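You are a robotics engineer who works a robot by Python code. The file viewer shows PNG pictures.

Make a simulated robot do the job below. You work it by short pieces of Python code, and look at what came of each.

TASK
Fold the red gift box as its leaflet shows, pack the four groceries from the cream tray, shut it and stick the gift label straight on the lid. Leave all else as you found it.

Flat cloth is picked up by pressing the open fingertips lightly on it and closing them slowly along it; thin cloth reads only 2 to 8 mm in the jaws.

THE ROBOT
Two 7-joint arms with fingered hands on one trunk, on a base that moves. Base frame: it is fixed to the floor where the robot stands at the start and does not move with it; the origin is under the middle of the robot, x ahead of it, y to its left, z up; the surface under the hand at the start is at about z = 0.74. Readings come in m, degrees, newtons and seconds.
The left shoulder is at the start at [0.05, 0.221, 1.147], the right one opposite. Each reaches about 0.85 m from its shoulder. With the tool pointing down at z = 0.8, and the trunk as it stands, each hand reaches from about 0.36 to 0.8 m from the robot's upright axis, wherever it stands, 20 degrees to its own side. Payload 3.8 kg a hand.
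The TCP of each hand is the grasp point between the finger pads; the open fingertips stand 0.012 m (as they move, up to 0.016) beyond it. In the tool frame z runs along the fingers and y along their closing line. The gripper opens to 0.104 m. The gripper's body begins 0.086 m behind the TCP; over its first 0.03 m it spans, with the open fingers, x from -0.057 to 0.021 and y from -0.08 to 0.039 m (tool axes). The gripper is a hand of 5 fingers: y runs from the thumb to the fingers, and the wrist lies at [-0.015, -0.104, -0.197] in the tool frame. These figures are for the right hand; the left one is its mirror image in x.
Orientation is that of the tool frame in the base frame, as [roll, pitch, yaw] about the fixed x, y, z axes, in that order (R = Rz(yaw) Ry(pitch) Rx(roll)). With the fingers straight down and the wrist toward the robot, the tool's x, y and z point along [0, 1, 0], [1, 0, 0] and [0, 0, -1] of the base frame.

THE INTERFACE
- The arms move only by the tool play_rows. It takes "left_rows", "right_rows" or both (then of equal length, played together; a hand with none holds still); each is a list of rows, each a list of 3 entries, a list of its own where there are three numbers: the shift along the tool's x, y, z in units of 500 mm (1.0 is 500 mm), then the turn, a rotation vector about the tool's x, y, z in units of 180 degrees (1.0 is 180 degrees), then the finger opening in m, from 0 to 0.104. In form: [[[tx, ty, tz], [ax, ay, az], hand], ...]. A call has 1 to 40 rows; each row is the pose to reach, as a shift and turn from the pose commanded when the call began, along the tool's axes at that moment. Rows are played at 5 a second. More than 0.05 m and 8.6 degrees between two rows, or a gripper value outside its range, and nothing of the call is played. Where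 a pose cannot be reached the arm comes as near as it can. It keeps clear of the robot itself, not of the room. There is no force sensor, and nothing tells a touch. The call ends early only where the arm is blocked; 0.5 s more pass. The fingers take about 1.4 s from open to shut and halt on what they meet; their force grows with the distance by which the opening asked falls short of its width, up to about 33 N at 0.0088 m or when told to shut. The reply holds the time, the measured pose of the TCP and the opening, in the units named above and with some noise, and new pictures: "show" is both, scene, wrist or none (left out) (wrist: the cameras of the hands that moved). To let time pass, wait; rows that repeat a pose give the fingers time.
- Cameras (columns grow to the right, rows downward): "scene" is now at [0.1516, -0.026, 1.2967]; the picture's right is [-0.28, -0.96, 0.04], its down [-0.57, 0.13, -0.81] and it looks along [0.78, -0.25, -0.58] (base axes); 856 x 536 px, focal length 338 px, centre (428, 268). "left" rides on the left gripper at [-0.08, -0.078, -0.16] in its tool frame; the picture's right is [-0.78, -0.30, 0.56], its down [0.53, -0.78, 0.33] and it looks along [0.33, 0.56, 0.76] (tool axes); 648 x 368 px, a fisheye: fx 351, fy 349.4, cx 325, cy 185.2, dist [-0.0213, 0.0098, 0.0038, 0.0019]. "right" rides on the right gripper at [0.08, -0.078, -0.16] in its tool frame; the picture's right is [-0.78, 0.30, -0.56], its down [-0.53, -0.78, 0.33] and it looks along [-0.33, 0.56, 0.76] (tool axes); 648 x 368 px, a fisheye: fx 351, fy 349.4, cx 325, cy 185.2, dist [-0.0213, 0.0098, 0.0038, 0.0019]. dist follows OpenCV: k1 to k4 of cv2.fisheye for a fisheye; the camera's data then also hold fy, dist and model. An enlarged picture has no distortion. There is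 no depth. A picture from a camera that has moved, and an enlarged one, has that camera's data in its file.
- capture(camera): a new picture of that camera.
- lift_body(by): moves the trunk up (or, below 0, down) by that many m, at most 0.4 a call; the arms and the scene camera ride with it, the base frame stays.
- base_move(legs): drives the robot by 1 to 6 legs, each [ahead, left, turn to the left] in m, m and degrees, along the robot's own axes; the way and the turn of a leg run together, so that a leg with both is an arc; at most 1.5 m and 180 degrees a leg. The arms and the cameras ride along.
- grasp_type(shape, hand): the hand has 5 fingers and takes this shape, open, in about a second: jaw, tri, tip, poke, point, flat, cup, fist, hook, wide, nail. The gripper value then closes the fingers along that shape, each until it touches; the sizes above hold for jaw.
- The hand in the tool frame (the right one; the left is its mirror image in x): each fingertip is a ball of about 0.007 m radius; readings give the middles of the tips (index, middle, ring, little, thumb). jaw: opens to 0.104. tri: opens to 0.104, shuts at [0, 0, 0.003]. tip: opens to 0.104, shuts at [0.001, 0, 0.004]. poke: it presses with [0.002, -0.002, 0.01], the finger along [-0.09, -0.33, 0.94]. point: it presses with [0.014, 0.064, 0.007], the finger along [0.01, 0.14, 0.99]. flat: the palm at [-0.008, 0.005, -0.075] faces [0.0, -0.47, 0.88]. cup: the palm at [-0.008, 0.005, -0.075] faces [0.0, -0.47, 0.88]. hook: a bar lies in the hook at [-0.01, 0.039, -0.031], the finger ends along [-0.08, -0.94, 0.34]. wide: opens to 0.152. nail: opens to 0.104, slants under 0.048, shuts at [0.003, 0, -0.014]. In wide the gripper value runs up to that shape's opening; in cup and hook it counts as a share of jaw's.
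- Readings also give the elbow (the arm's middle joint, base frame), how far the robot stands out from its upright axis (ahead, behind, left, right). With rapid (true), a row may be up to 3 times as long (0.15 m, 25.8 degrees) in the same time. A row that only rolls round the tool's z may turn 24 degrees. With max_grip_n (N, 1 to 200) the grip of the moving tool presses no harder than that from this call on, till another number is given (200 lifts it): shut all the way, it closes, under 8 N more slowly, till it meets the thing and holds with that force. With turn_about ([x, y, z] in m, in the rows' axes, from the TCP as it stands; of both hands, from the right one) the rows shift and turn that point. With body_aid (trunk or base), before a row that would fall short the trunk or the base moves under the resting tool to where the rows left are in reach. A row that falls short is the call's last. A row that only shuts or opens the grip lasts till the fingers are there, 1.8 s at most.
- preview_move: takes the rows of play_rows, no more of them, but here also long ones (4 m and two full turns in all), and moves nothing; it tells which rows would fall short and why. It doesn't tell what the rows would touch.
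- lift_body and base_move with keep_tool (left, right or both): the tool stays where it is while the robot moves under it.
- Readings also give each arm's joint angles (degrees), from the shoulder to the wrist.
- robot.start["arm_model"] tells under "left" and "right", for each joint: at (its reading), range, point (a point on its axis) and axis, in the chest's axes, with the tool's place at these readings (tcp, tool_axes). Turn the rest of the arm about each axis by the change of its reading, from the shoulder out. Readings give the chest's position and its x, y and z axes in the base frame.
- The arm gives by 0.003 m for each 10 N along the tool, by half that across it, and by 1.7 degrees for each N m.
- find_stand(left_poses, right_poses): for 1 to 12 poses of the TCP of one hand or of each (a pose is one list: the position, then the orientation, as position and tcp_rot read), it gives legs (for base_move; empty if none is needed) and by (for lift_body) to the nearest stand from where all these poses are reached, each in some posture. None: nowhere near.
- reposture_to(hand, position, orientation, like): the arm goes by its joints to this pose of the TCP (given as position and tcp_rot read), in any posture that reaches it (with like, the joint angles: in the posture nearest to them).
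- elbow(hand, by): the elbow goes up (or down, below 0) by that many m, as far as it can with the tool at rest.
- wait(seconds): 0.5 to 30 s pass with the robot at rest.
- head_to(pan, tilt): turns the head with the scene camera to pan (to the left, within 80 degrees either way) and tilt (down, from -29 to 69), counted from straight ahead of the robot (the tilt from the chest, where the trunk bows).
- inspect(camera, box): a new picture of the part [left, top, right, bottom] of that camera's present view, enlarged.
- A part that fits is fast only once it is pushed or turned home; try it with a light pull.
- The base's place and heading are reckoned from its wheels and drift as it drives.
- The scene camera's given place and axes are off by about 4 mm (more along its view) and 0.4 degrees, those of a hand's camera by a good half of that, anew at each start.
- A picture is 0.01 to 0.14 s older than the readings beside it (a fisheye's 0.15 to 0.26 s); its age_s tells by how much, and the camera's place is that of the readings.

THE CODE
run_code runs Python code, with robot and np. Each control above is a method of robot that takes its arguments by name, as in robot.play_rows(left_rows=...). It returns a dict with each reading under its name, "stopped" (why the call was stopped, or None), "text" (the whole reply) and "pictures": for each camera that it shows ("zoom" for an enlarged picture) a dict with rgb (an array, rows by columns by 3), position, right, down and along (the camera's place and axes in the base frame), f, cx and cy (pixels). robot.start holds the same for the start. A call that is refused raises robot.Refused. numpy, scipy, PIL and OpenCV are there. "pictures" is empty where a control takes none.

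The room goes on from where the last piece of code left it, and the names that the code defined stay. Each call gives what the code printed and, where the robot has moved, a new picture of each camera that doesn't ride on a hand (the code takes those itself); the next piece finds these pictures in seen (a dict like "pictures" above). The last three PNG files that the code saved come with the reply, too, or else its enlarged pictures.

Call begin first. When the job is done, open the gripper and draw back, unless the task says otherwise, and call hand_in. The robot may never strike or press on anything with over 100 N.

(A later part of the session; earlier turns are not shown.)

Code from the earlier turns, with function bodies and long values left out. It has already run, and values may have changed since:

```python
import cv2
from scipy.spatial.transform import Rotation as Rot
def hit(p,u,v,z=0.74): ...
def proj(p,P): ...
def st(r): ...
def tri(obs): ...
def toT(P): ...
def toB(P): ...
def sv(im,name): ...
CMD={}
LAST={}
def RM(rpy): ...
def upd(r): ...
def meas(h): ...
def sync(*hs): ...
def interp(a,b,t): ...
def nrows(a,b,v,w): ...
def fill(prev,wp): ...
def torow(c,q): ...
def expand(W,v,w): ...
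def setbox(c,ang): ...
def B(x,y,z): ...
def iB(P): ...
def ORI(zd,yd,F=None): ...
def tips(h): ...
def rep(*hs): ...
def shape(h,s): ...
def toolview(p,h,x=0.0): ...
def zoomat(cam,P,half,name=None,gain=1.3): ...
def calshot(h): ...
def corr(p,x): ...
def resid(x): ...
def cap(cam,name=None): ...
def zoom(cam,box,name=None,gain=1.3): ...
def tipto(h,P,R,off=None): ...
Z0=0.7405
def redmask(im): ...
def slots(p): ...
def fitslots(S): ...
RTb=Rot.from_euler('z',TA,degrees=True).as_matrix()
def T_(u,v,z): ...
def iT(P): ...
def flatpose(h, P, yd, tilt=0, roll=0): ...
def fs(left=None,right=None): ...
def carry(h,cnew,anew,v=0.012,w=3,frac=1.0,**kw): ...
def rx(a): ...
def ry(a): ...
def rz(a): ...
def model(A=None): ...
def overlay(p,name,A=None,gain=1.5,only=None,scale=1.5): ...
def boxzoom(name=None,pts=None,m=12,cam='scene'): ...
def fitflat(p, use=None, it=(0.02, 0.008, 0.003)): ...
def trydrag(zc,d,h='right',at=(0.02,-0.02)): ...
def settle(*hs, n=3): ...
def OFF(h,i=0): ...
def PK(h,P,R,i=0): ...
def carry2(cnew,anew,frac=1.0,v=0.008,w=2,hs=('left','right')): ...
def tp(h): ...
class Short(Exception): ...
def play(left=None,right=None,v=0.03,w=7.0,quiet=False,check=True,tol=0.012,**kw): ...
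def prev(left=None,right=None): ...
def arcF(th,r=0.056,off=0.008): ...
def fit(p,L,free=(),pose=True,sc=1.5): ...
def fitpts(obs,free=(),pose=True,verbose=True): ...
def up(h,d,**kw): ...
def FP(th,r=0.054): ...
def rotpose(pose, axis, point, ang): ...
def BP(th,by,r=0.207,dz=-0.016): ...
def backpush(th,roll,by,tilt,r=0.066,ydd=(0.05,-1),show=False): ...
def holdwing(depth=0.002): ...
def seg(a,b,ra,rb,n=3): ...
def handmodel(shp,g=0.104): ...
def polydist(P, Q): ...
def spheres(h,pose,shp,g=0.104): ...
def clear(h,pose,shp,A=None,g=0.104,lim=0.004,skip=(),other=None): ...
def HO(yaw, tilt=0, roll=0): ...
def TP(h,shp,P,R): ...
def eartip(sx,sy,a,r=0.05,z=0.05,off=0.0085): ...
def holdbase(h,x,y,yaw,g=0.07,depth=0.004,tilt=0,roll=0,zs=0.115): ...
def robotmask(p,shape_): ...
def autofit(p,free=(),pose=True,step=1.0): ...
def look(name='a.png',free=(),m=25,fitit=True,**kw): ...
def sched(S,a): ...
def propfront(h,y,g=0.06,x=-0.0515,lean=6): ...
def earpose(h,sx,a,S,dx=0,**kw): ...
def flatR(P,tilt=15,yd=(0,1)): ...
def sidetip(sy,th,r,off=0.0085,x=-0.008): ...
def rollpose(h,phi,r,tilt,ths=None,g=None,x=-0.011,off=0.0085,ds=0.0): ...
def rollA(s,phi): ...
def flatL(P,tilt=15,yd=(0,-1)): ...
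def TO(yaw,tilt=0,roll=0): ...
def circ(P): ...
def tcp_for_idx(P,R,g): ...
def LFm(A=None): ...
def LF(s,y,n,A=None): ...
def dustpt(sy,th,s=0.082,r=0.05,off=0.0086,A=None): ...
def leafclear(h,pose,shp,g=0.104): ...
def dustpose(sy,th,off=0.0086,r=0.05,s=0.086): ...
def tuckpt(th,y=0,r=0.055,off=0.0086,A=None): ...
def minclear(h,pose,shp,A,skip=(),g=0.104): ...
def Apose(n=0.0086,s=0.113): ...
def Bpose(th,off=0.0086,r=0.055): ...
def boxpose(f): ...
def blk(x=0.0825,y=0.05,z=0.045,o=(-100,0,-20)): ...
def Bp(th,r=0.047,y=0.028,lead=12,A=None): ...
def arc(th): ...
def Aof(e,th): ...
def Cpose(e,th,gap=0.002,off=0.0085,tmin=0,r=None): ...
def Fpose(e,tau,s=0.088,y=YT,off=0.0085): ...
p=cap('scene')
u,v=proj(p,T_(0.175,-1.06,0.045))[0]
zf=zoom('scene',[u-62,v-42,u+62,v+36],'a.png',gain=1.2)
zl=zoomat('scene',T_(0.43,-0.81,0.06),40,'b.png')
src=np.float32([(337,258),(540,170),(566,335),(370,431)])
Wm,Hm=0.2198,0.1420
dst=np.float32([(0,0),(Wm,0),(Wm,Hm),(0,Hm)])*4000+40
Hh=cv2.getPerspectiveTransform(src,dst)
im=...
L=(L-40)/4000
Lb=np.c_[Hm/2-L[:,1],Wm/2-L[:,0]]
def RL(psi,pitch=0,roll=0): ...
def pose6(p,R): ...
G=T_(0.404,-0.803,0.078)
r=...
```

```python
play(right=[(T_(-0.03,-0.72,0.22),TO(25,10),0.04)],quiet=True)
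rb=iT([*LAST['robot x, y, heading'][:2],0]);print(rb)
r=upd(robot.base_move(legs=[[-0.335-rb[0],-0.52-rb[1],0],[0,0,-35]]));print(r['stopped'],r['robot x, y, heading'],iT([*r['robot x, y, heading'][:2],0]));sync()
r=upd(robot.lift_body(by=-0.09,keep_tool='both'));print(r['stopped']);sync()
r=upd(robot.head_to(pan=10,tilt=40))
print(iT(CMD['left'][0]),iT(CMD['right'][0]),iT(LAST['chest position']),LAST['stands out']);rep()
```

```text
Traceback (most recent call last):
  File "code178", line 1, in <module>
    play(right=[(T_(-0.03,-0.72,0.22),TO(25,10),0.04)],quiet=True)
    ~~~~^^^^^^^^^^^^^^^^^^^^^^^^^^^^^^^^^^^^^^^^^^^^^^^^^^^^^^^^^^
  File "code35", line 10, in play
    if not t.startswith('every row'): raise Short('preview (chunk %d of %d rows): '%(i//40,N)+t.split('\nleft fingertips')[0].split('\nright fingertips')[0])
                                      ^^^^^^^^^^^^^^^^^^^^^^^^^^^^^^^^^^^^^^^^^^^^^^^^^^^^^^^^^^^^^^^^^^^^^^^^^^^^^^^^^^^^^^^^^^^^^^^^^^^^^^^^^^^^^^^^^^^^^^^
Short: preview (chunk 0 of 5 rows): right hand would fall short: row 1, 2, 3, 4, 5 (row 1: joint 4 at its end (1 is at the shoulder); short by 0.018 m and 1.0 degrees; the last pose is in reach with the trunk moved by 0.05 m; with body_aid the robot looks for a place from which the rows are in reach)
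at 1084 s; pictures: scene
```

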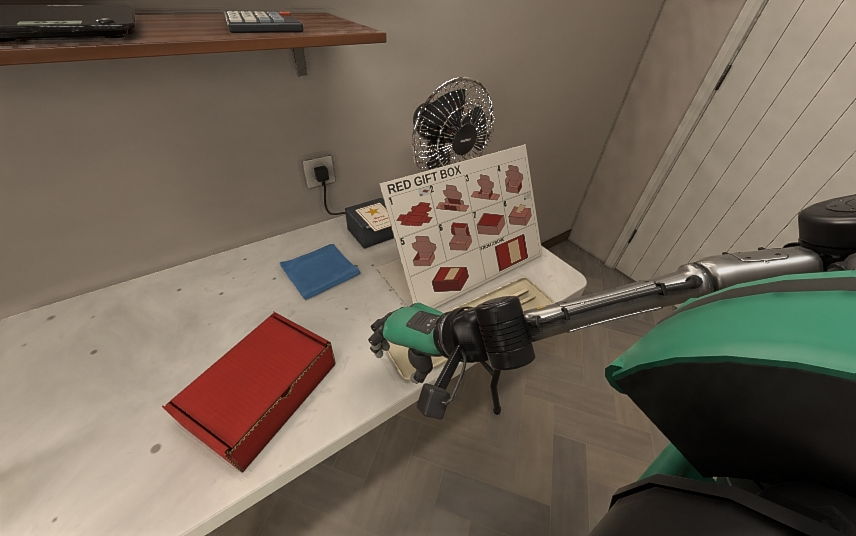

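```python
play(right=[(T_(0.05,-0.70,0.15),TO(30,10),0.04)],quiet=True)
rb=iT([*LAST['robot x, y, heading'][:2],0]);d=rz(35)@np.array([-0.335-rb[0],-0.52-rb[1],0]);print(rb,d)
r=upd(robot.base_move(legs=[[0,0,-35],[float(d[0]),float(d[1]),0]]));print(r['stopped'],r['robot x, y, heading'],iT([*r['robot x, y, heading'][:2],0]));sync()
r=upd(robot.lift_body(by=-0.08,keep_tool='left'));print(r['stopped']);sync()
r=upd(robot.head_to(pan=10,tilt=40))
print(iT(CMD['left'][0]),iT(CMD['right'][0]),iT(LAST['chest position']),LAST['stands out']);rep()
```

```text
[-0.3664 -0.4233 -0.7405] [ 0.0812 -0.0612  0.    ]
None [0.1737, 0.2224, -85.6] [-0.334  -0.5165 -0.7405]
None
[ 0.2379 -0.55    0.2207] [-0.1537 -0.9831  0.0724] [-0.3149 -0.5316  0.377 ] [0.536, 0.359, 0.579, 0.582]
left box [ 0.0249 -0.1517  0.2193] err [ 0.0004  0.0001 -0.0014] rot 0.0 g 0.0961 j [45.4, 94.2, -32.1, 116.8, -69.7, 45.8, 158.0] elb [0.0207 0.3069 0.3907]
right box [-0.5217 -0.358   0.0721] err [ 0.0002 -0.0005 -0.0003] rot 0.1 g 0.0394 j [40.7, 101.4, -59.1, 133.2, 56.3, -17.3, 25.6] elb [-0.8954 -0.1512  0.4086]
at 1092 s; pictures: scene
```

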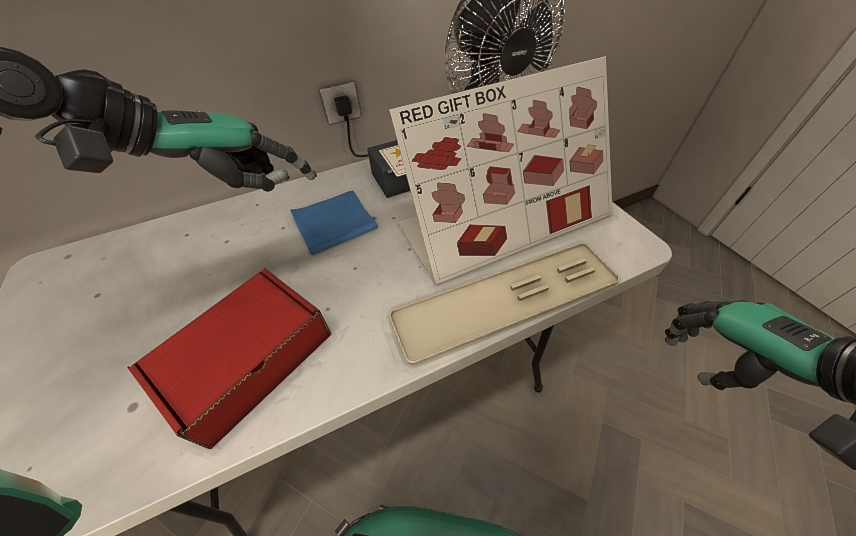

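```python
shape('left','tip')
W=[(T_(0.38,-0.64,0.17),TO(-75,35),0.04)]
print(prev(left=W))
play(left=W,v=0.025);upd(robot.wait(seconds=0.8))
V1=zoomat('left',T_(0.42,-0.81,0.06),90,'a.png')
play(left=[(T_(0.42,-0.68,0.13),TO(-80,20))],v=0.02);upd(robot.wait(seconds=0.8))
V2=zoomat('left',T_(0.43,-0.81,0.07),90,'b.png')
p=cap('left');sv(cv2.resize(p['rgb'],None,fx=2,fy=2,interpolation=cv2.INTER_CUBIC),'c.png')
print(LAST['left_fingertips'])
```

```text
every row is in reach
left box [ 0.1104 -0.2969  0.1694] err [ 0.0007 -0.0001 -0.0006] rot 0.1 g 0.0388 j [47.5, 57.9, -30.1, 79.8, -63.7, 40.6, 123.1] elb [0.0232 0.1889 0.2507]
left box [ 0.1272 -0.3503  0.1296] err [ 0.0002  0.0004 -0.0004] rot 0.3 g 0.0406 j [70.7, 41.2, -43.7, 50.4, -77.0, 56.9, 121.4] elb [0.0117 0.0805 0.2749]
[[-0.0004, 0.0265, 0.0037], [0.0078, -0.0036, -0.0464], [0.0245, -0.0071, -0.0562], [0.0369, -0.0075, -0.0617], [0.0, -0.0284, 0.0035]]
at 1098 s; pictures: scene, a.png, b.png, c.png
```

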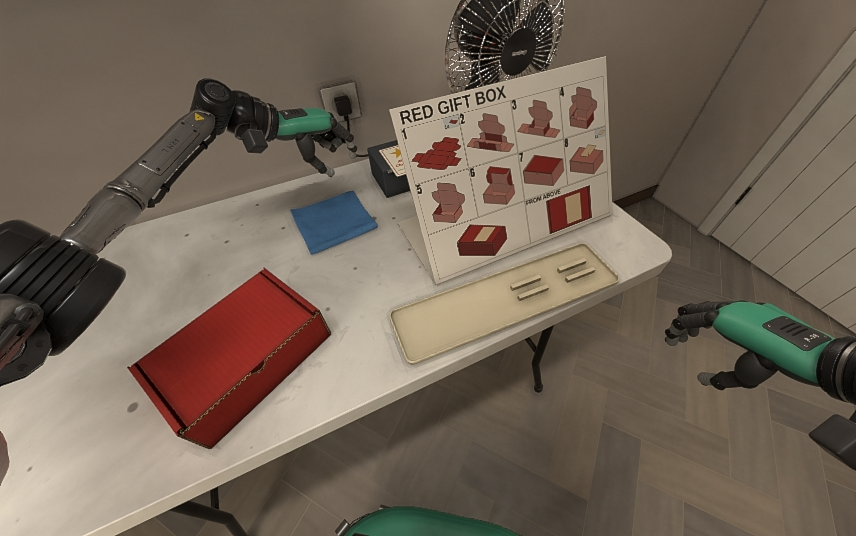

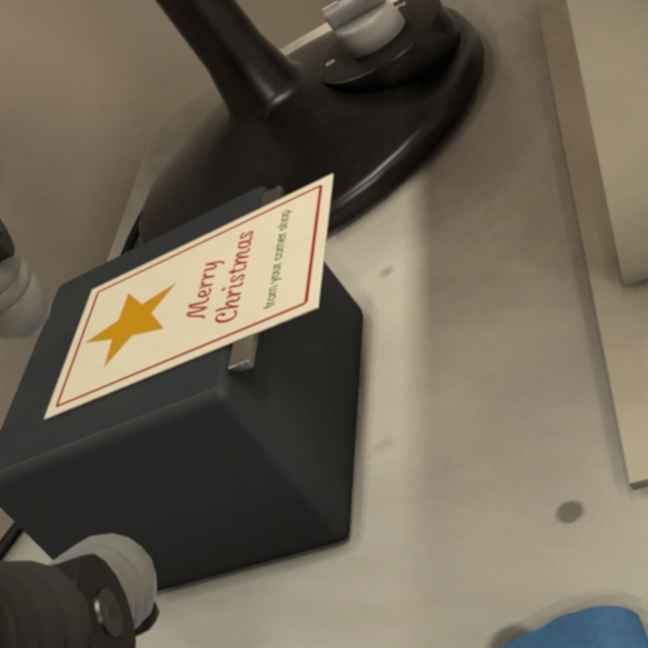

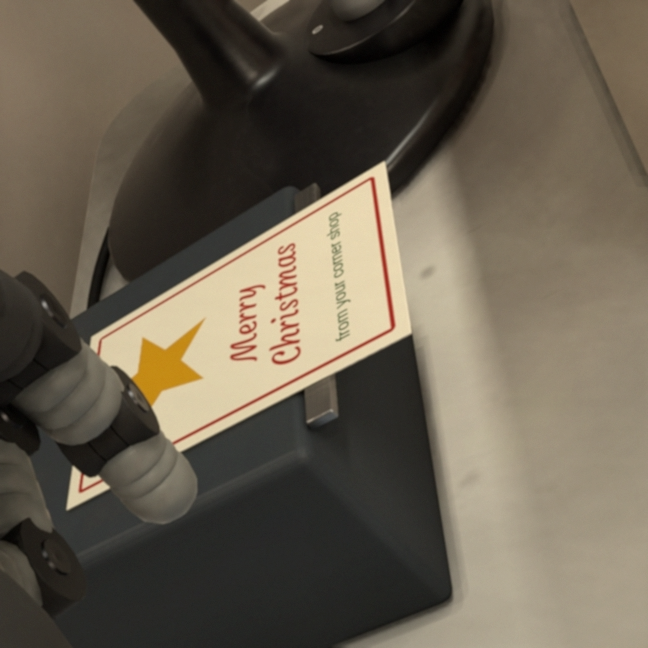

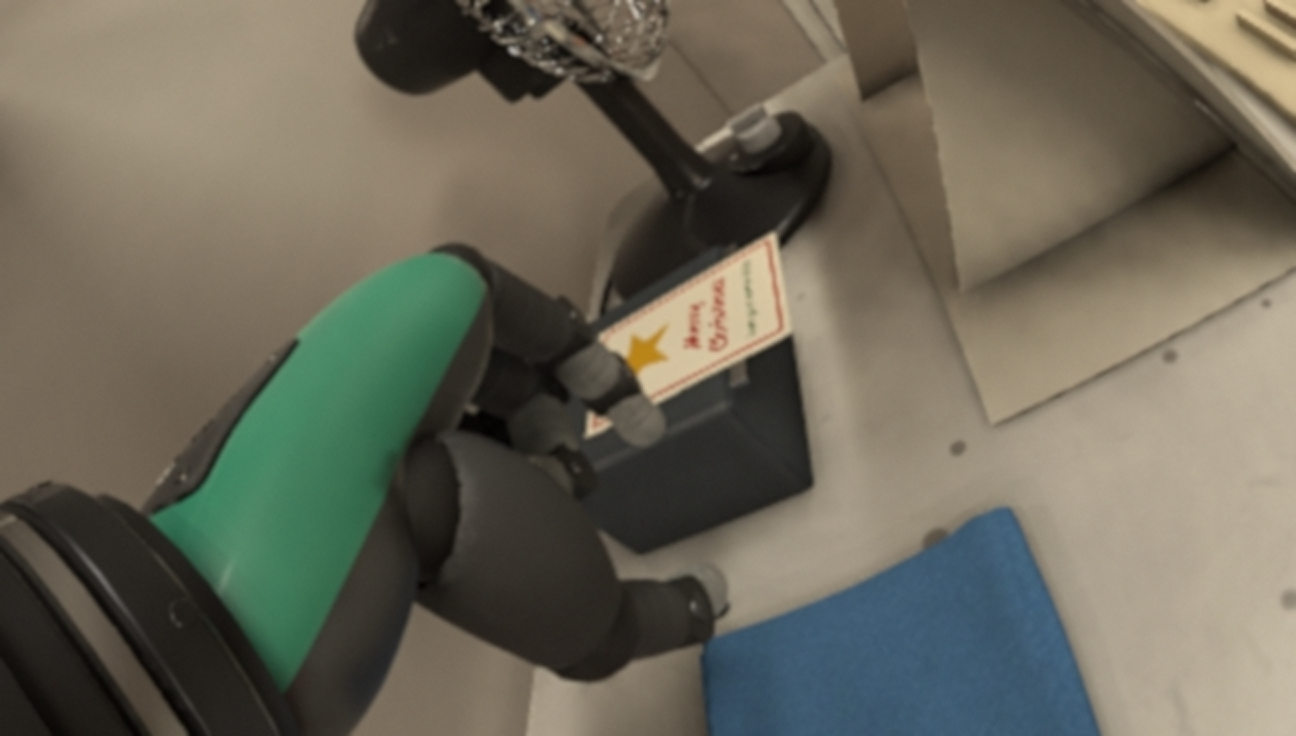

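```python
LC={}
for n_,a,b in(('nr',(333,173),(385,162)),('nl',(320,308),(412,334)),('fl',(45,419),(66,510)),('bar_b',(229,366),(307,421)),('bar_f',(248,362),(331,410)),('disp',(349,539),(452,598))):
    X,e=tri([(V1,*a),(V2,*b)]);LC[n_]=iT(X);print(n_,iT(X).round(4),e,iT(hit(V1,*a,Z0+0.0775)).round(4),iT(hit(V2,*b,Z0+0.0775)).round(4))
print('plate',iT(hit(V1,631,487,Z0+0.002)),iT(hit(p,497,211,Z0+0.002)),'gusset',iT(hit(V1,622,283,Z0+0.003)),iT(hit(p,480,145,Z0+0.003)),iT(hit(p,617,75,Z0+0.003)))
print('cloth',iT(hit(p,503,254,Z0+0.008)),iT(hit(p,351,325,Z0+0.008)))
ps=cap('scene');print('panel',iT(hit(ps,437,282,Z0+0.002)),[iT(hit(ps,389,110,Z0+zz)) for zz in(0.25,0.26,0.27)])
```

```text
nr [ 0.3988 -0.861   0.0742] [array([-0.1,  0.6]), array([ 0.1, -0.9])] [ 0.3963 -0.855   0.0775] [ 0.3974 -0.8551  0.0775]
nl [ 0.4    -0.7879  0.0714] [array([-0.1,  0.3]), array([ 0.1, -0.6])] [ 0.3954 -0.7788  0.0775] [ 0.3973 -0.7802  0.0775]
fl [ 0.5168 -0.7886  0.071 ] [array([-0.4,  0.5]), array([ 0.5, -0.8])] [ 0.5077 -0.7789  0.0775] [ 0.5098 -0.7804  0.0775]
bar_b [ 0.4306 -0.7738  0.0733] [array([-0.3,  0.6]), array([ 0.3, -0.9])] [ 0.4266 -0.7679  0.0775] [ 0.428  -0.7687  0.0775]
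bar_f [ 0.4247 -0.7752  0.0714] [array([ 0.2, -0.5]), array([-0.2,  0.6])] [ 0.4194 -0.7663  0.0775] [ 0.4211 -0.7684  0.0775]
disp [ 0.433  -0.7655 -0.0024] [array([-0.2,  0.2]), array([ 0.2, -0.4])] [ 0.3803 -0.6866  0.0775] [ 0.3975 -0.7031  0.0775]
plate [ 0.3418 -0.7529  0.002 ] [ 0.3409 -0.7555  0.002 ] gusset [ 0.3323 -0.838   0.003 ] [ 0.332  -0.8403  0.003 ] [ 0.1608 -0.8361  0.003 ]
cloth [ 0.347  -0.7097  0.008 ] [ 0.4917 -0.6929  0.008 ]
panel [ 0.1558 -0.7606  0.002 ] [array([ 0.3311, -0.7641,  0.25  ]), array([ 0.3105, -0.7577,  0.26  ]), array([ 0.2899, -0.7512,  0.27  ])]
at 1098 s; pictures: none, as the robot has not moved
```

```python
for n_,a,b,c in(('nl',(320,308),(412,334),(415,302)),('fl',(45,419),(66,510),(286,160)),('disp',(349,539),(452,598),(343,418))):
    X,e=tri([(V1,*a),(V2,*b),(zl,*c)]);print(n_,iT(X).round(4),e)
am=robot.start['arm_model']['left'];print(np.array(am['tool_axes'])@np.array(am['axis'][6]),np.array(am['tool_axes']).T@np.array(am['axis'][6]))
play(left=[(T_(0.36,-0.64,0.17),TO(-65,20)),(T_(0.28,-0.60,0.17),TO(-45,16.2))],v=0.025)
ax=np.array([0,0.6,0.8]);p0,R0_,_=CMD['left'];wr=p0+R0_@[0.015,-0.104,-0.197]
def flip(a):
    R=R0_@Rot.from_rotvec(ax*np.radians(a)).as_matrix();return (wr-R@[0.015,-0.104,-0.197],R)
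for sg in(1,-1): print(sg,prev(left=[flip(sg*a) for a in range(15,181,15)])[:200])
print(np.degrees(Rot.from_matrix(flip(180)[1].T@RL(45)).magnitude()),iT(flip(180)[0]))
```

```text
nl [ 0.3999 -0.7877  0.0716] [array([-0.5,  0.1]), array([-0.1, -0.8]), array([-0.2,  0.3])]
fl [ 0.5174 -0.7892  0.0707] [array([-0.6,  0.4]), array([-0.1, -1. ]), array([-0.1,  0.4])]
disp [ 0.4339 -0.767  -0.003 ] [array([-1.2, -1.3]), array([-2.1, -2.4]), array([-1.3,  2.8])]
[ 0.     -0.6018 -0.7986] [ 0.0995 -0.7084 -0.6987]
left box [ 0.0398 -0.2143  0.1678] err [ 0.0007  0.0011 -0.0022] rot 0.5 g 0.0406 j [24.4, 15.8, 12.9, 122.1, -151.7, 85.3, 171.6] elb [-0.1264  0.1409  0.1022]
1 every row is in reach
-1 left hand would fall short: row 2, 3, 4, 5, 6, 7, 8, 9, 10, 11, 12 (row 2: joint 5, 7 at its end (1 is at the shoulder); short by 0.008 m and 11.0 degrees; another posture of the arm reaches the last 
0.060204708311961695 [ 0.331  -0.6085  0.226 ]
at 1101 s; pictures: scene
```

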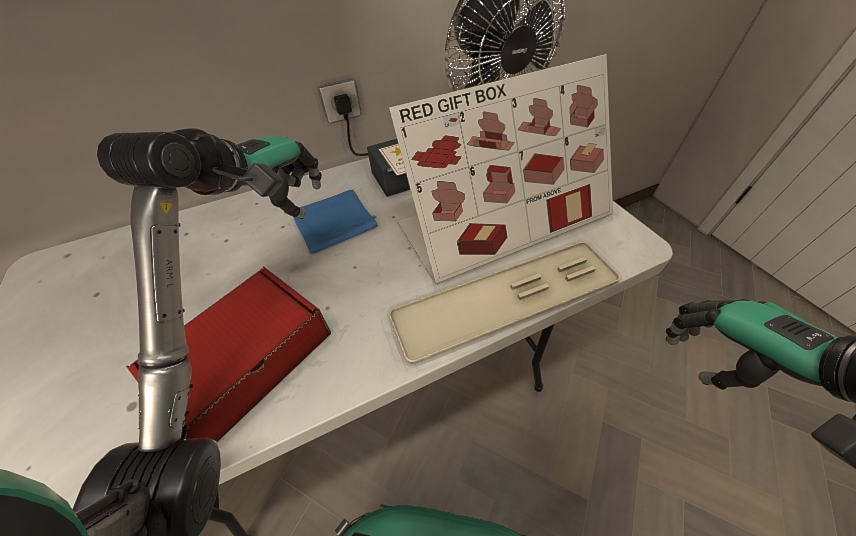

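```python
r=upd(robot.elbow(hand='left',by=0.15));print(r['stopped'],r['text'][:200]);rep('left');print(iT(LAST['left_elbow']))
z=boxzoom(m=25);overlay(z,'a.png')
```

```text
None clock: 1101.8
left_position: [0.5017, -0.3041, 0.9079]
left_tcp_rot: [163.7, 0.2, -5.2]
left_grip_width: 0.0406
left_shape: tip
left_fingertips: [[-0.0004, 0.0265, 0.0037], [0.0078, -0.0036, -0.0464],
left box [ 0.04   -0.2152  0.1674] err [ 0.0009  0.0003 -0.0026] rot 0.3 g 0.0406 j [24.7, 15.9, 12.8, 121.8, -151.6, 85.5, 171.5] elb [-0.1265  0.1385  0.1037]
[-0.0292 -0.3611  0.1037]
at 1102 s; pictures: scene, a.png
```

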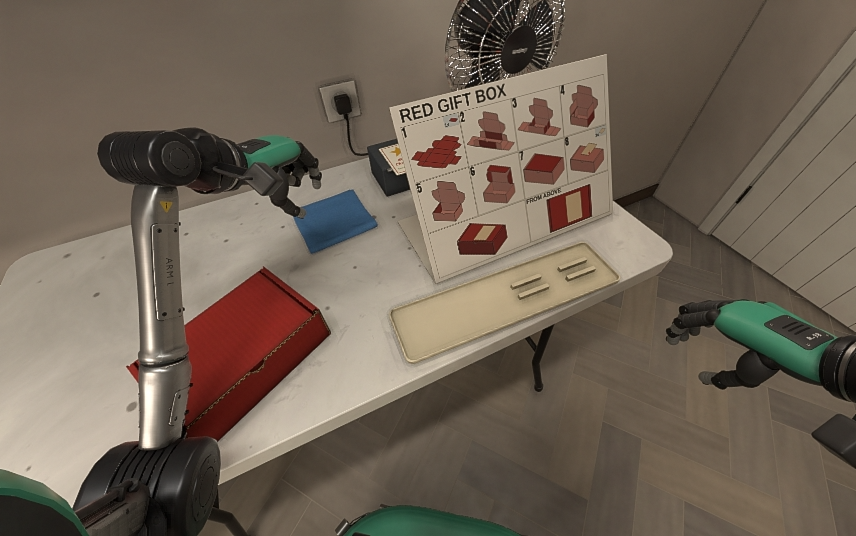

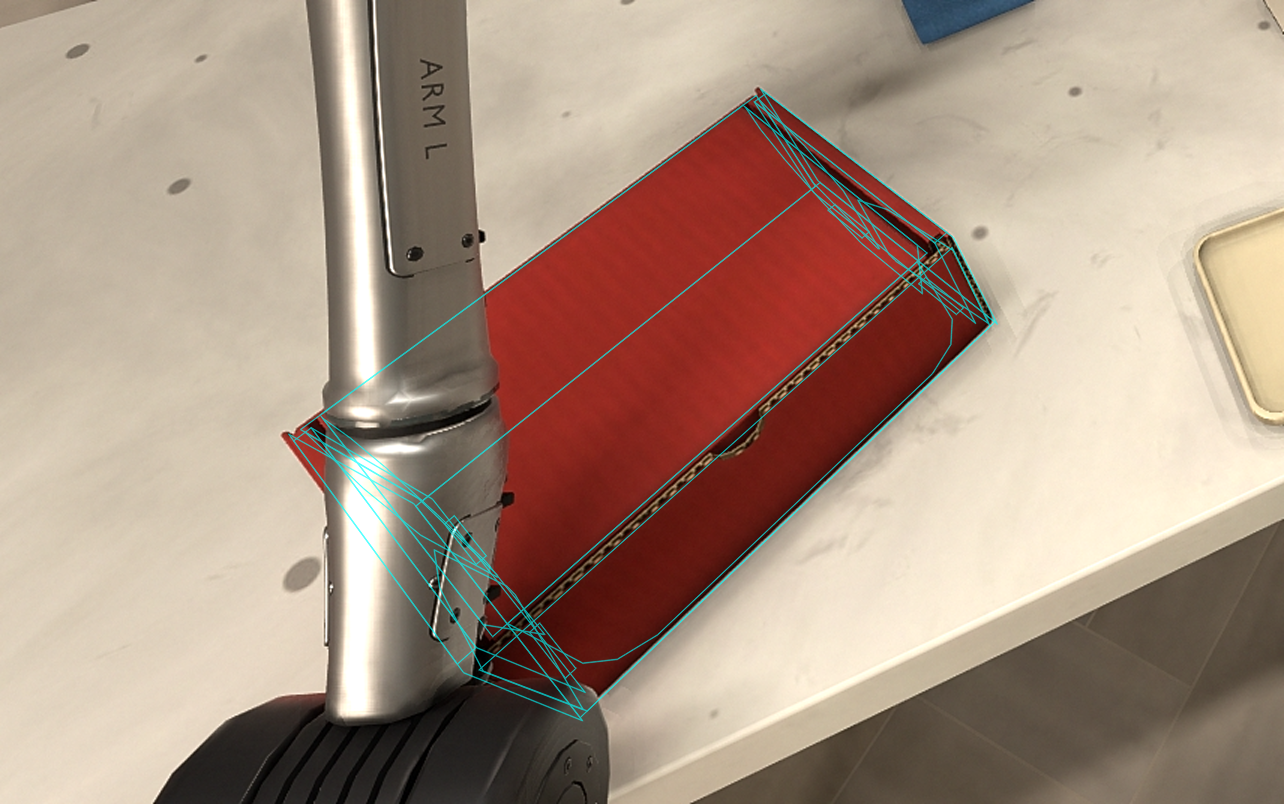

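```python
r=upd(robot.lift_body(by=0.08));print(r['stopped']);sync();print(iT(LAST['left_elbow']),iT(CMD['left'][0]))
p0,R0_,_=CMD['left'];wr=p0+R0_@[0.015,-0.104,-0.197]
play(left=[flip(a) for a in(15,30,45,60)],w=7);print(iT(LAST['left_elbow']))
r=upd(robot.elbow(hand='left',by=0.16));rep('left');print(iT(LAST['left_elbow']))
play(left=[flip(a) for a in range(75,181,15)],w=7);print(iT(LAST['left_elbow']),iT(CMD['left'][0]))
```

```text
None
[-0.0452 -0.3821  0.1922] [ 0.2805 -0.5998  0.2465]
left box [ 0.0772 -0.2072  0.25  ] err [ 0.0008 -0.0008  0.    ] rot 0.4 g 0.0406 j [21.0, 32.5, 2.3, 115.5, -144.1, 74.9, 123.6] elb [-0.0751  0.1978  0.2265]
[-0.0107 -0.2848  0.2265]
left box [ 0.0768 -0.207   0.2497] err [ 0.0003 -0.0005 -0.0003] rot 0.2 g 0.0406 j [39.6, 71.7, -36.0, 115.4, -130.4, 49.2, 154.0] elb [0.0233 0.2632 0.3799]
[ 0.0468 -0.1817  0.3799]
left box [ 0.0803 -0.2477  0.3043] err [-0.0009 -0.0013  0.002 ] rot 0.6 g 0.0406 j [51.2, 75.6, -49.9, 115.5, -129.5, 45.4, 37.7] elb [0.0264 0.2644 0.4058]
[ 0.049  -0.1792  0.4058] [ 0.3316 -0.6082  0.3023]
at 1113 s; pictures: scene
```

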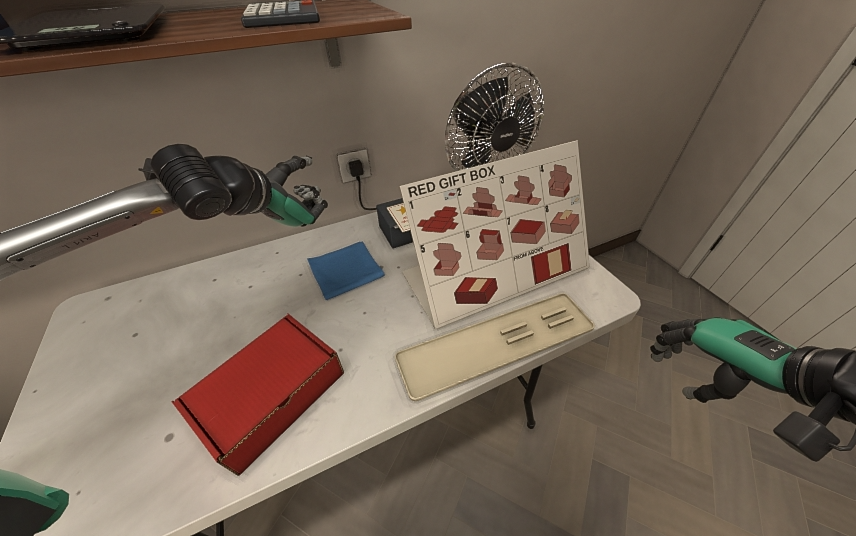

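```python
OBS={'panel':[(0.156,-0.76,0),(0.156,-1.18,0),(0.312,-1.18,0.26),(0.312,-0.76,0.26)],'gusset':[(0.16,-0.838,0),(0.333,-0.838,0),(0.31,-0.838,0.25)],
 'dfront':[(0.431,-0.767,0),(0.431,-0.885,0),(0.431,-0.885,0.07),(0.431,-0.767,0.07)],'dside':[(0.431,-0.767,0),(0.54,-0.767,0),(0.54,-0.767,0.07),(0.431,-0.767,0.07)],
 'bar':[(0.4245,-0.774,0.066),(0.4245,-0.875,0.066),(0.4245,-0.875,0.071),(0.4245,-0.774,0.071)],'cloth':[(0.1,-0.5,0.01),(0.1,-0.8,0.01),(0.5,-0.8,0.01),(0.5,-0.5,0.01)]}
def tclear(h,pose,shp,g):
    Sp=spheres(h,pose,shp,g);P=np.array([iT(B(*s[1])) for s in Sp]);Rr=np.array([s[2] for s in Sp]);o={}
    for n_,Q in OBS.items():
        d=polydist(P,np.array(Q,float))-Rr;i=d.argmin();o[n_]=(Sp[i][0],round(float(d[i]),3))
    return o
Rg=RL(50);ball=np.array([0.4115,-0.802,0.0715])
def Gp(back=0,dz=0,side=0): return (T_(*ball)-Rg[:,2]*(0.0035+back)+[0,0,dz]+RTb@[0,side,0],Rg)
for a in((0.05,0.15,0.06),(0.05,0.05,0.04),(0.04,0,0.0),(0.02,0,0),(0,0,0),(0,0.03,0),(0.02,0.03,0.03)): print(a,tclear('left',Gp(*a),'tip',0.024))
r=upd(robot.lift_body(by=-0.06));print(r['stopped']);sync();print(iT(CMD['left'][0]))
W=[(*Gp(0.05,0.14,0.07),0.024),Gp(0.05,0.04,0.04),Gp(0.04,0,0.01)]
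print(prev(left=W+[Gp()]))
```

```text
(0.05, 0.15, 0.06) {'panel': ('lit', 0.047), 'gusset': ('lit', 0.119), 'dfront': ('idx', 0.149), 'dside': ('idx', 0.149), 'bar': ('idx', 0.149), 'cloth': ('mid', 0.165)}
(0.05, 0.05, 0.04) {'panel': ('palm', 0.058), 'gusset': ('lit', 0.099), 'dfront': ('idx', 0.069), 'dside': ('idx', 0.069), 'bar': ('idx', 0.068), 'cloth': ('mid', 0.065)}
(0.04, 0, 0.0) {'panel': ('flange', 0.029), 'gusset': ('lit', 0.053), 'dfront': ('idx', 0.04), 'dside': ('idx', 0.04), 'bar': ('idx', 0.035), 'cloth': ('mid', 0.015)}
(0.02, 0, 0) {'panel': ('flange', 0.026), 'gusset': ('lit', 0.04), 'dfront': ('idx', 0.024), 'dside': ('idx', 0.029), 'bar': ('idx', 0.021), 'cloth': ('mid', 0.015)}
(0, 0, 0) {'panel': ('flange', 0.019), 'gusset': ('lit', 0.033), 'dfront': ('idx', 0.009), 'dside': ('idx', 0.026), 'bar': ('idx', 0.01), 'cloth': ('mid', 0.015)}
(0, 0.03, 0) {'panel': ('flange', 0.015), 'gusset': ('lit', 0.035), 'dfront': ('idx', 0.013), 'dside': ('idx', 0.027), 'bar': ('idx', 0.008), 'cloth': ('mid', 0.045)}
(0.02, 0.03, 0.03) {'panel': ('flange', 0.044), 'gusset': ('lit', 0.071), 'dfront': ('idx', 0.029), 'dside': ('idx', 0.029), 'bar': ('idx', 0.027), 'cloth': ('mid', 0.045)}
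None
[ 0.3291 -0.6088  0.2452]
every row is in reach
at 1114 s; pictures: scene
```

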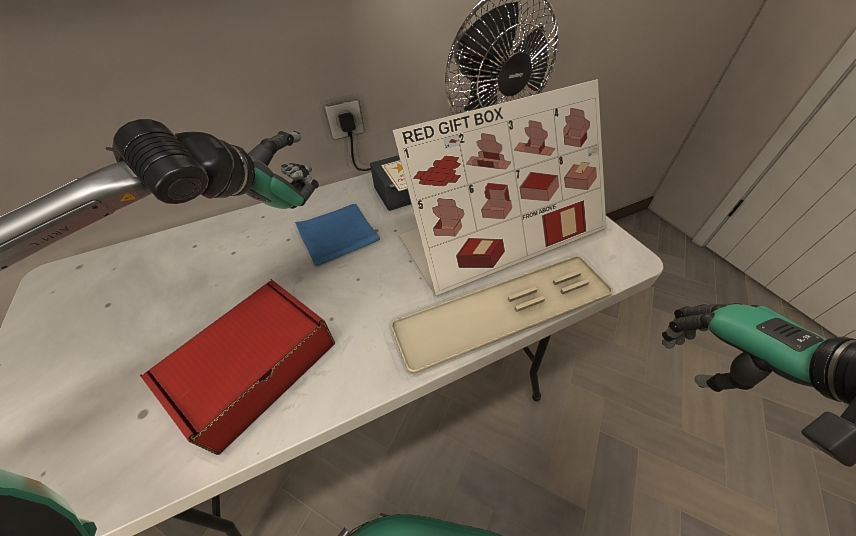

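```python
Rg=RL(46)
W=[(*Gp(0.05,0.14,0.07),0.024),Gp(0.05,0.05,0.04)]
play(left=W,v=0.02);upd(robot.wait(seconds=0.8))
V3=zoomat('left',T_(0.43,-0.81,0.07),90,'a.png')
play(left=[Gp(0.035,0,0.005)],v=0.012);settle('left',n=2);print(iT(LAST['left_elbow']))
V4=zoomat('left',T_(0.42,-0.81,0.07),100,'b.png')
zs=zoomat('scene',T_(0.30,-0.74,0.13),60,'c.png')
print(np.round([iT(t) for t in tips('left')],4))
for n_ in('nl','nr','fl'): print(n_,proj(V3,T_(*LC[n_])).round(),proj(V4,T_(*LC[n_])).round())
```

```text
left box [ 0.0686 -0.372   0.1213] err [ 0.004  -0.003  -0.0002] rot 0.3 g 0.0214 j [44.6, 41.6, -41.0, 90.8, -151.0, 46.7, 29.8] elb [-0.0153  0.1374  0.2121]
left box [ 0.0578 -0.4166  0.0702] err [ 0.0044 -0.0023 -0.0013] rot 0.1 g 0.0214 j [47.8, 30.8, -44.1, 75.3, -155.9, 40.2, 28.3] elb [-0.0474  0.0932  0.1979]
[ 0.0592 -0.3652  0.1976]
[[ 0.3913 -0.7725  0.0514]
 [ 0.3492 -0.7438  0.0754]
 [ 0.3318 -0.7497  0.0783]
 [ 0.3183 -0.7543  0.0787]
 [ 0.3914 -0.7721  0.0908]]
nl [[223. 285.]] [[250. 266.]]
nr [[179. 429.]] [[191. 396.]]
fl [[629. 214.]] [[670. 176.]]
at 1121 s; pictures: scene, a.png, b.png, c.png
```

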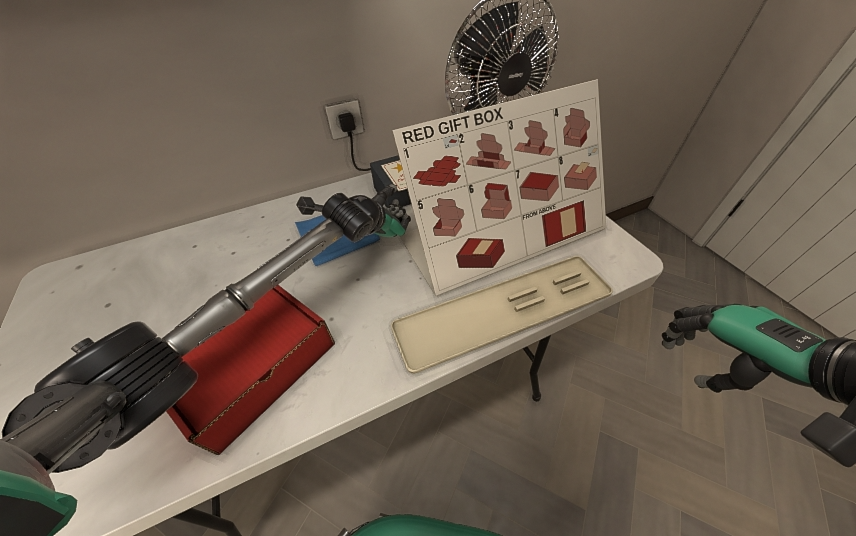

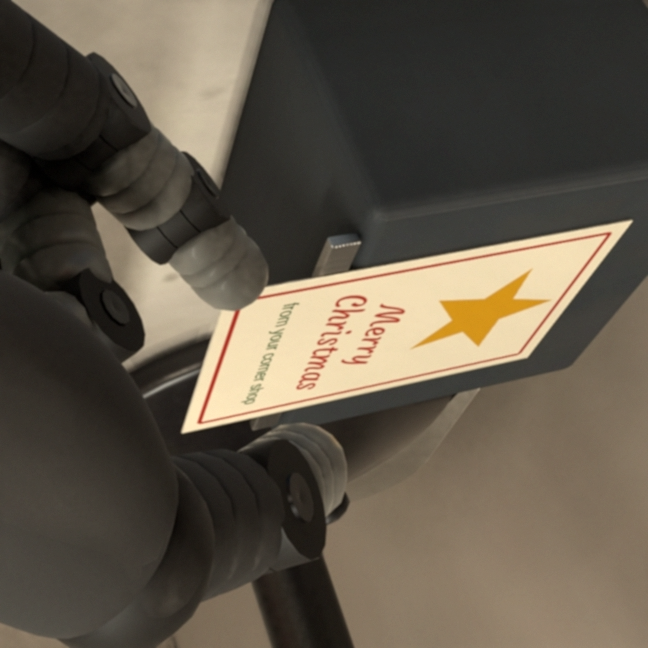

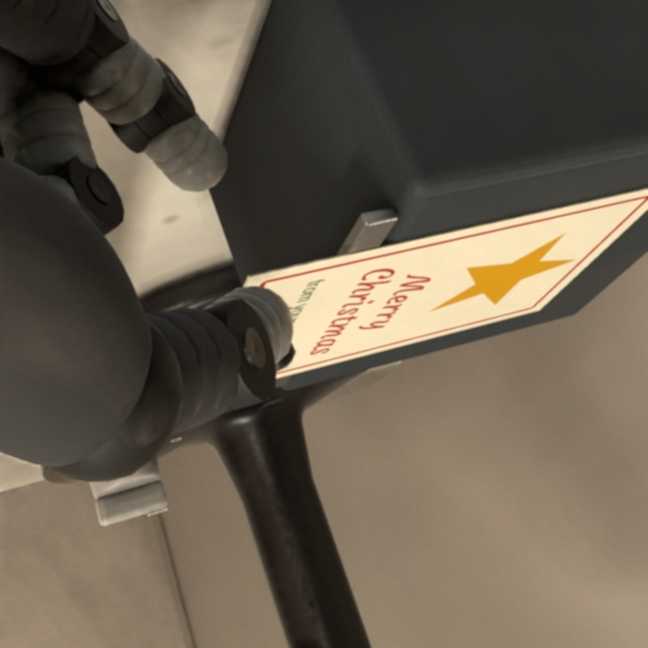

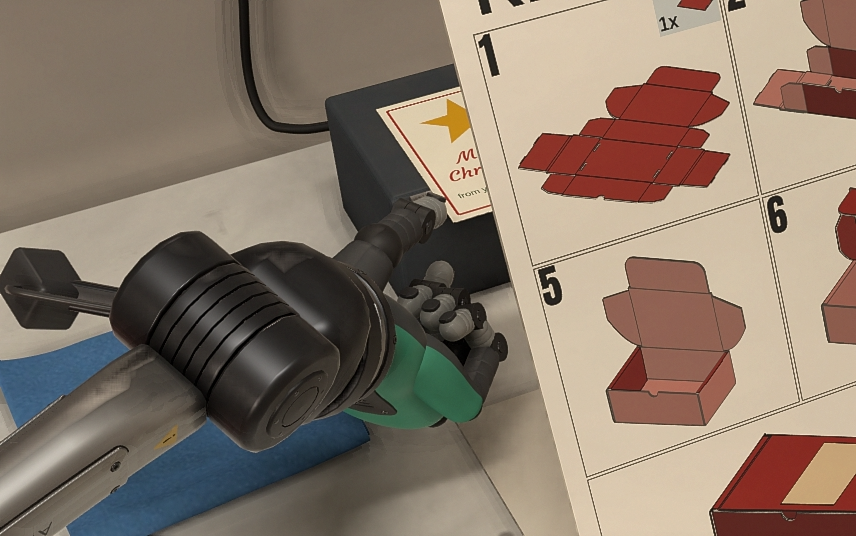

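```python
for n_,obs in(('nl',[(V1,320,308),(V2,412,334),(V4,247,275),(zs,454,223)]),('nr',[(V1,333,173),(V2,385,162),(V3,181,432)]),('fl',[(V1,45,419),(V2,66,510),(V3,632,219),(zs,376,109)]),('bar_f',[(V1,248,362),(V2,331,410),(V3,330,237),(V4,362,213)])):
    X,e=tri(obs);LC[n_]=iT(X);print(n_,iT(X).round(4),e)
print(iT(hit(V4,247,275,Z0+0.0735)))
ball=np.array([LC['nl'][0]+0.0115,LC['nl'][1]-0.0145,LC['nl'][2]]);print(ball)
play(left=[Gp(0.015),Gp()],v=0.006);upd(robot.wait(seconds=0.6))
print(np.round([iT(t) for t in tips('left')],4))
V5=zoomat('left',T_(0.42,-0.81,0.07),100,'b.png')
zs=zoomat('scene',T_(0.30,-0.74,0.13),60,'c.png')
```

```text
nl [ 0.3982 -0.7846  0.0743] [array([-1.1, -1.4]), array([ 1.7, -2. ]), array([ 3.1, -1.7]), array([-0.1,  1.1])]
nr [ 0.3979 -0.8578  0.0762] [array([-1.5,  0.3]), array([ 0. , -1.1]), array([-1.6, -1. ])]
fl [ 0.5131 -0.7844  0.0746] [array([-2.1, -1. ]), array([-0. , -1.2]), array([-0.6, -1.2]), array([0.1, 1.2])]
bar_f [ 0.4264 -0.7789  0.0685] [array([ 2.3, -0.3]), array([-0.3, -0.2]), array([-0.2,  0.5]), array([ 3.2, -0.3])]
[ 0.3984 -0.7871  0.0735]
[ 0.4097 -0.7991  0.0743]
left box [ 0.0619 -0.4486  0.0743] err [-0.0003 -0.0001  0.    ] rot 0.1 g 0.0214 j [53.4, 25.4, -45.2, 65.3, -154.0, 38.4, 24.7] elb [-0.0594  0.0589  0.2079]
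[[ 0.4094 -0.7994  0.0557]
 [ 0.3674 -0.7707  0.0797]
 [ 0.35   -0.7765  0.0826]
 [ 0.3365 -0.7811  0.083 ]
 [ 0.4095 -0.799   0.0951]]
at 1124 s; pictures: scene, b.png, c.png
```

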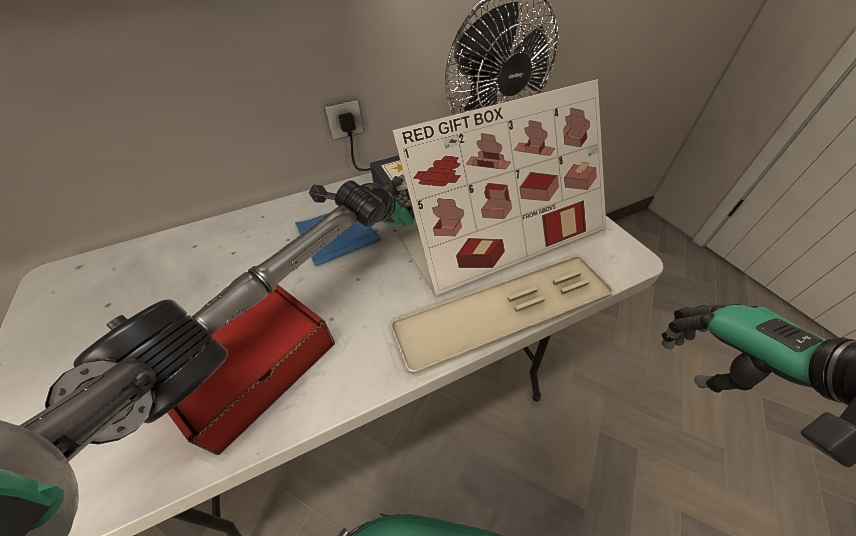

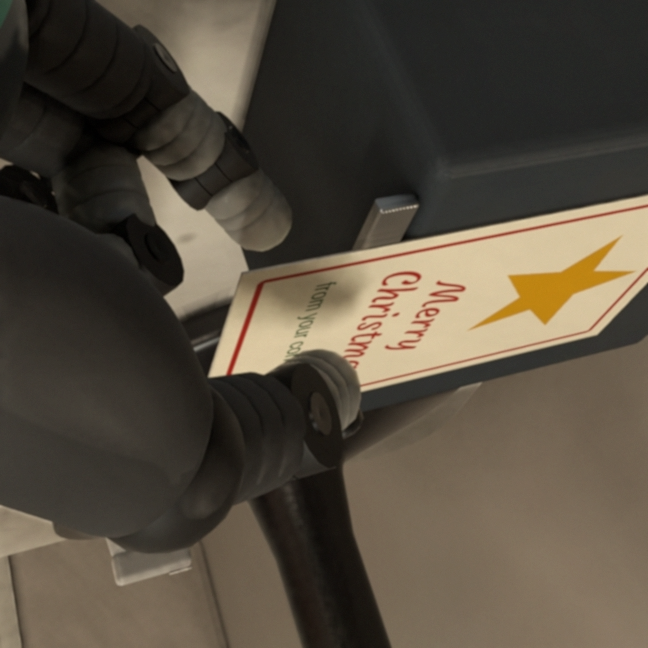

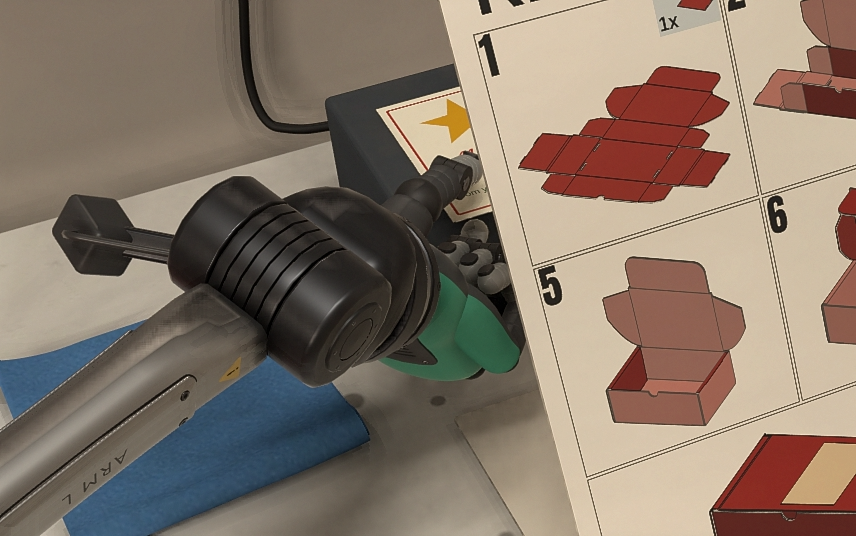

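```python
play(left=[(CMD['left'][0]+[0,0,-0.0004],None,0.0)],max_grip_n=15);upd(robot.wait(seconds=1.0))
print(LAST['left_grip_width'],LAST['left_fingertips'],np.round([iT(t) for t in tips('left')],4)[[0,4]])
V6=zoomat('left',T_(0.44,-0.81,0.07),120,'a.png')
play(left=[(CMD['left'][0]+[0,0,0.008],None)],v=0.002);upd(robot.wait(seconds=0.6))
V7=zoomat('left',T_(0.44,-0.81,0.075),120,'b.png')
zs=zoomat('scene',T_(0.42,-0.78,0.08),35,'c.png')
```

```text
left box [ 0.0616 -0.4486  0.0746] err [-0.0005 -0.0001  0.0007] rot 0.2 g 0.0 j [53.4, 25.4, -45.2, 65.4, -154.0, 38.4, 24.7] elb [-0.0594  0.0589  0.2079]
0.0 [[-0.0022, 0.003, 0.0036], [0.0098, -0.0026, -0.0584], [0.025, -0.0055, -0.0652], [0.0368, -0.0068, -0.0706], [0.0005, -0.0061, 0.0029]] [[ 0.411  -0.7978  0.0716]
 [ 0.4086 -0.7992  0.0807]]
left box [ 0.0618 -0.4477  0.0824] err [-0.0004  0.0008  0.0005] rot 0.2 g 0.0 j [53.6, 25.9, -45.0, 66.7, -153.7, 39.6, 24.8] elb [-0.0556  0.0629  0.2055]
at 1128 s; pictures: scene, a.png, b.png, c.png
```

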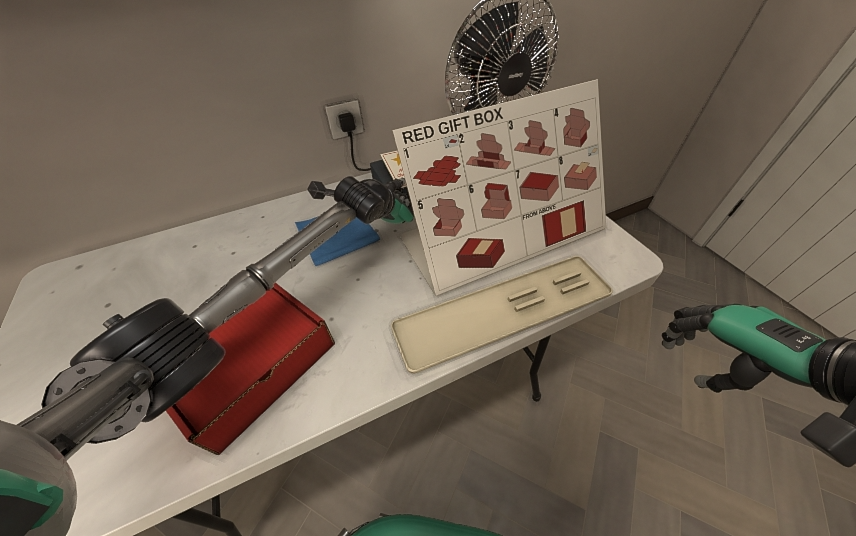

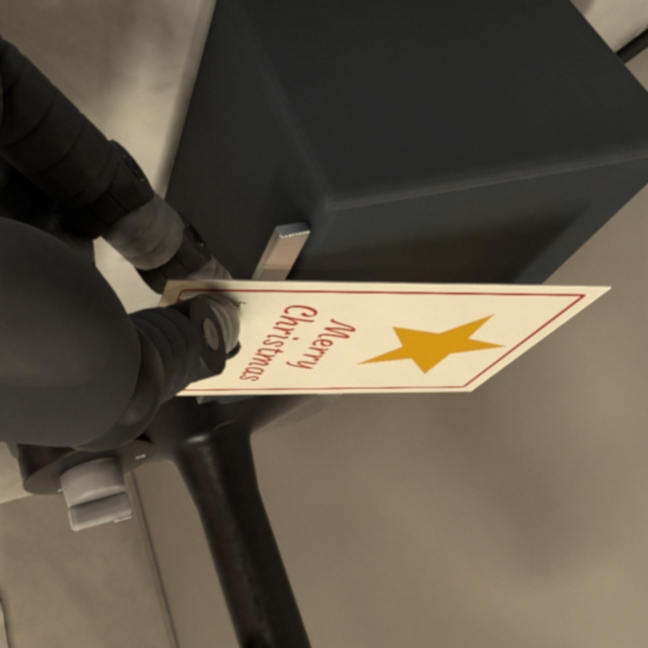

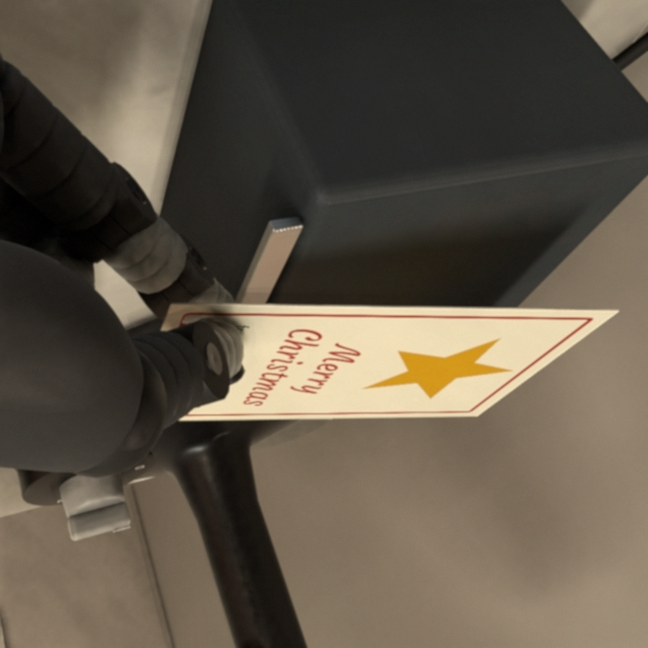

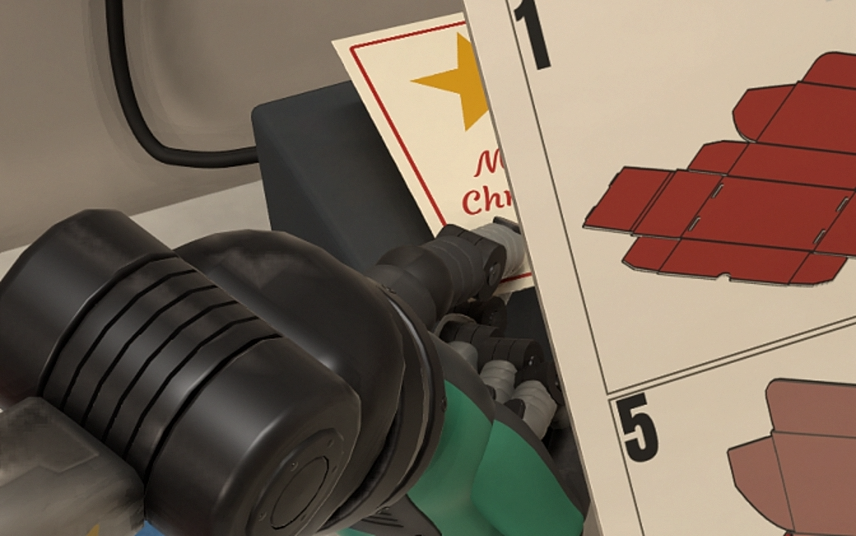

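```python
def labmask(p):
    im=p['rgb'].astype(int);m=((im[...,0]>150)&(im[...,1]>130)&(im[...,0]-im[...,2]>15)).astype(np.uint8);return m
out=[]
for i in range(3):
    upd(robot.wait(seconds=4));q=zoom('left',[250,120,490,360]) if i<0 else zoomat('left',T_(0.44,-0.81,0.075),120)
    out.append(q);print(LAST['left_fingertips'][0],LAST['left_fingertips'][4])
sv(np.hstack([np.clip(q['rgb'][230:480]*1.2,0,255).astype(np.uint8) for q in(V7,out[2])]),'a.png')
d=np.abs(out[2]['rgb'].astype(int)-V7['rgb']).clip(0,80)*3;sv(d.astype(np.uint8),'b.png')
```

```text
[-0.0021, 0.004, 0.0031] [-0.0009, -0.0064, 0.002]
[-0.0021, 0.004, 0.0031] [-0.0006, -0.0061, 0.003]
[-0.0024, 0.0029, 0.0036] [-0.0001, -0.0062, 0.0021]
at 1140 s; pictures: scene, a.png, b.png
```

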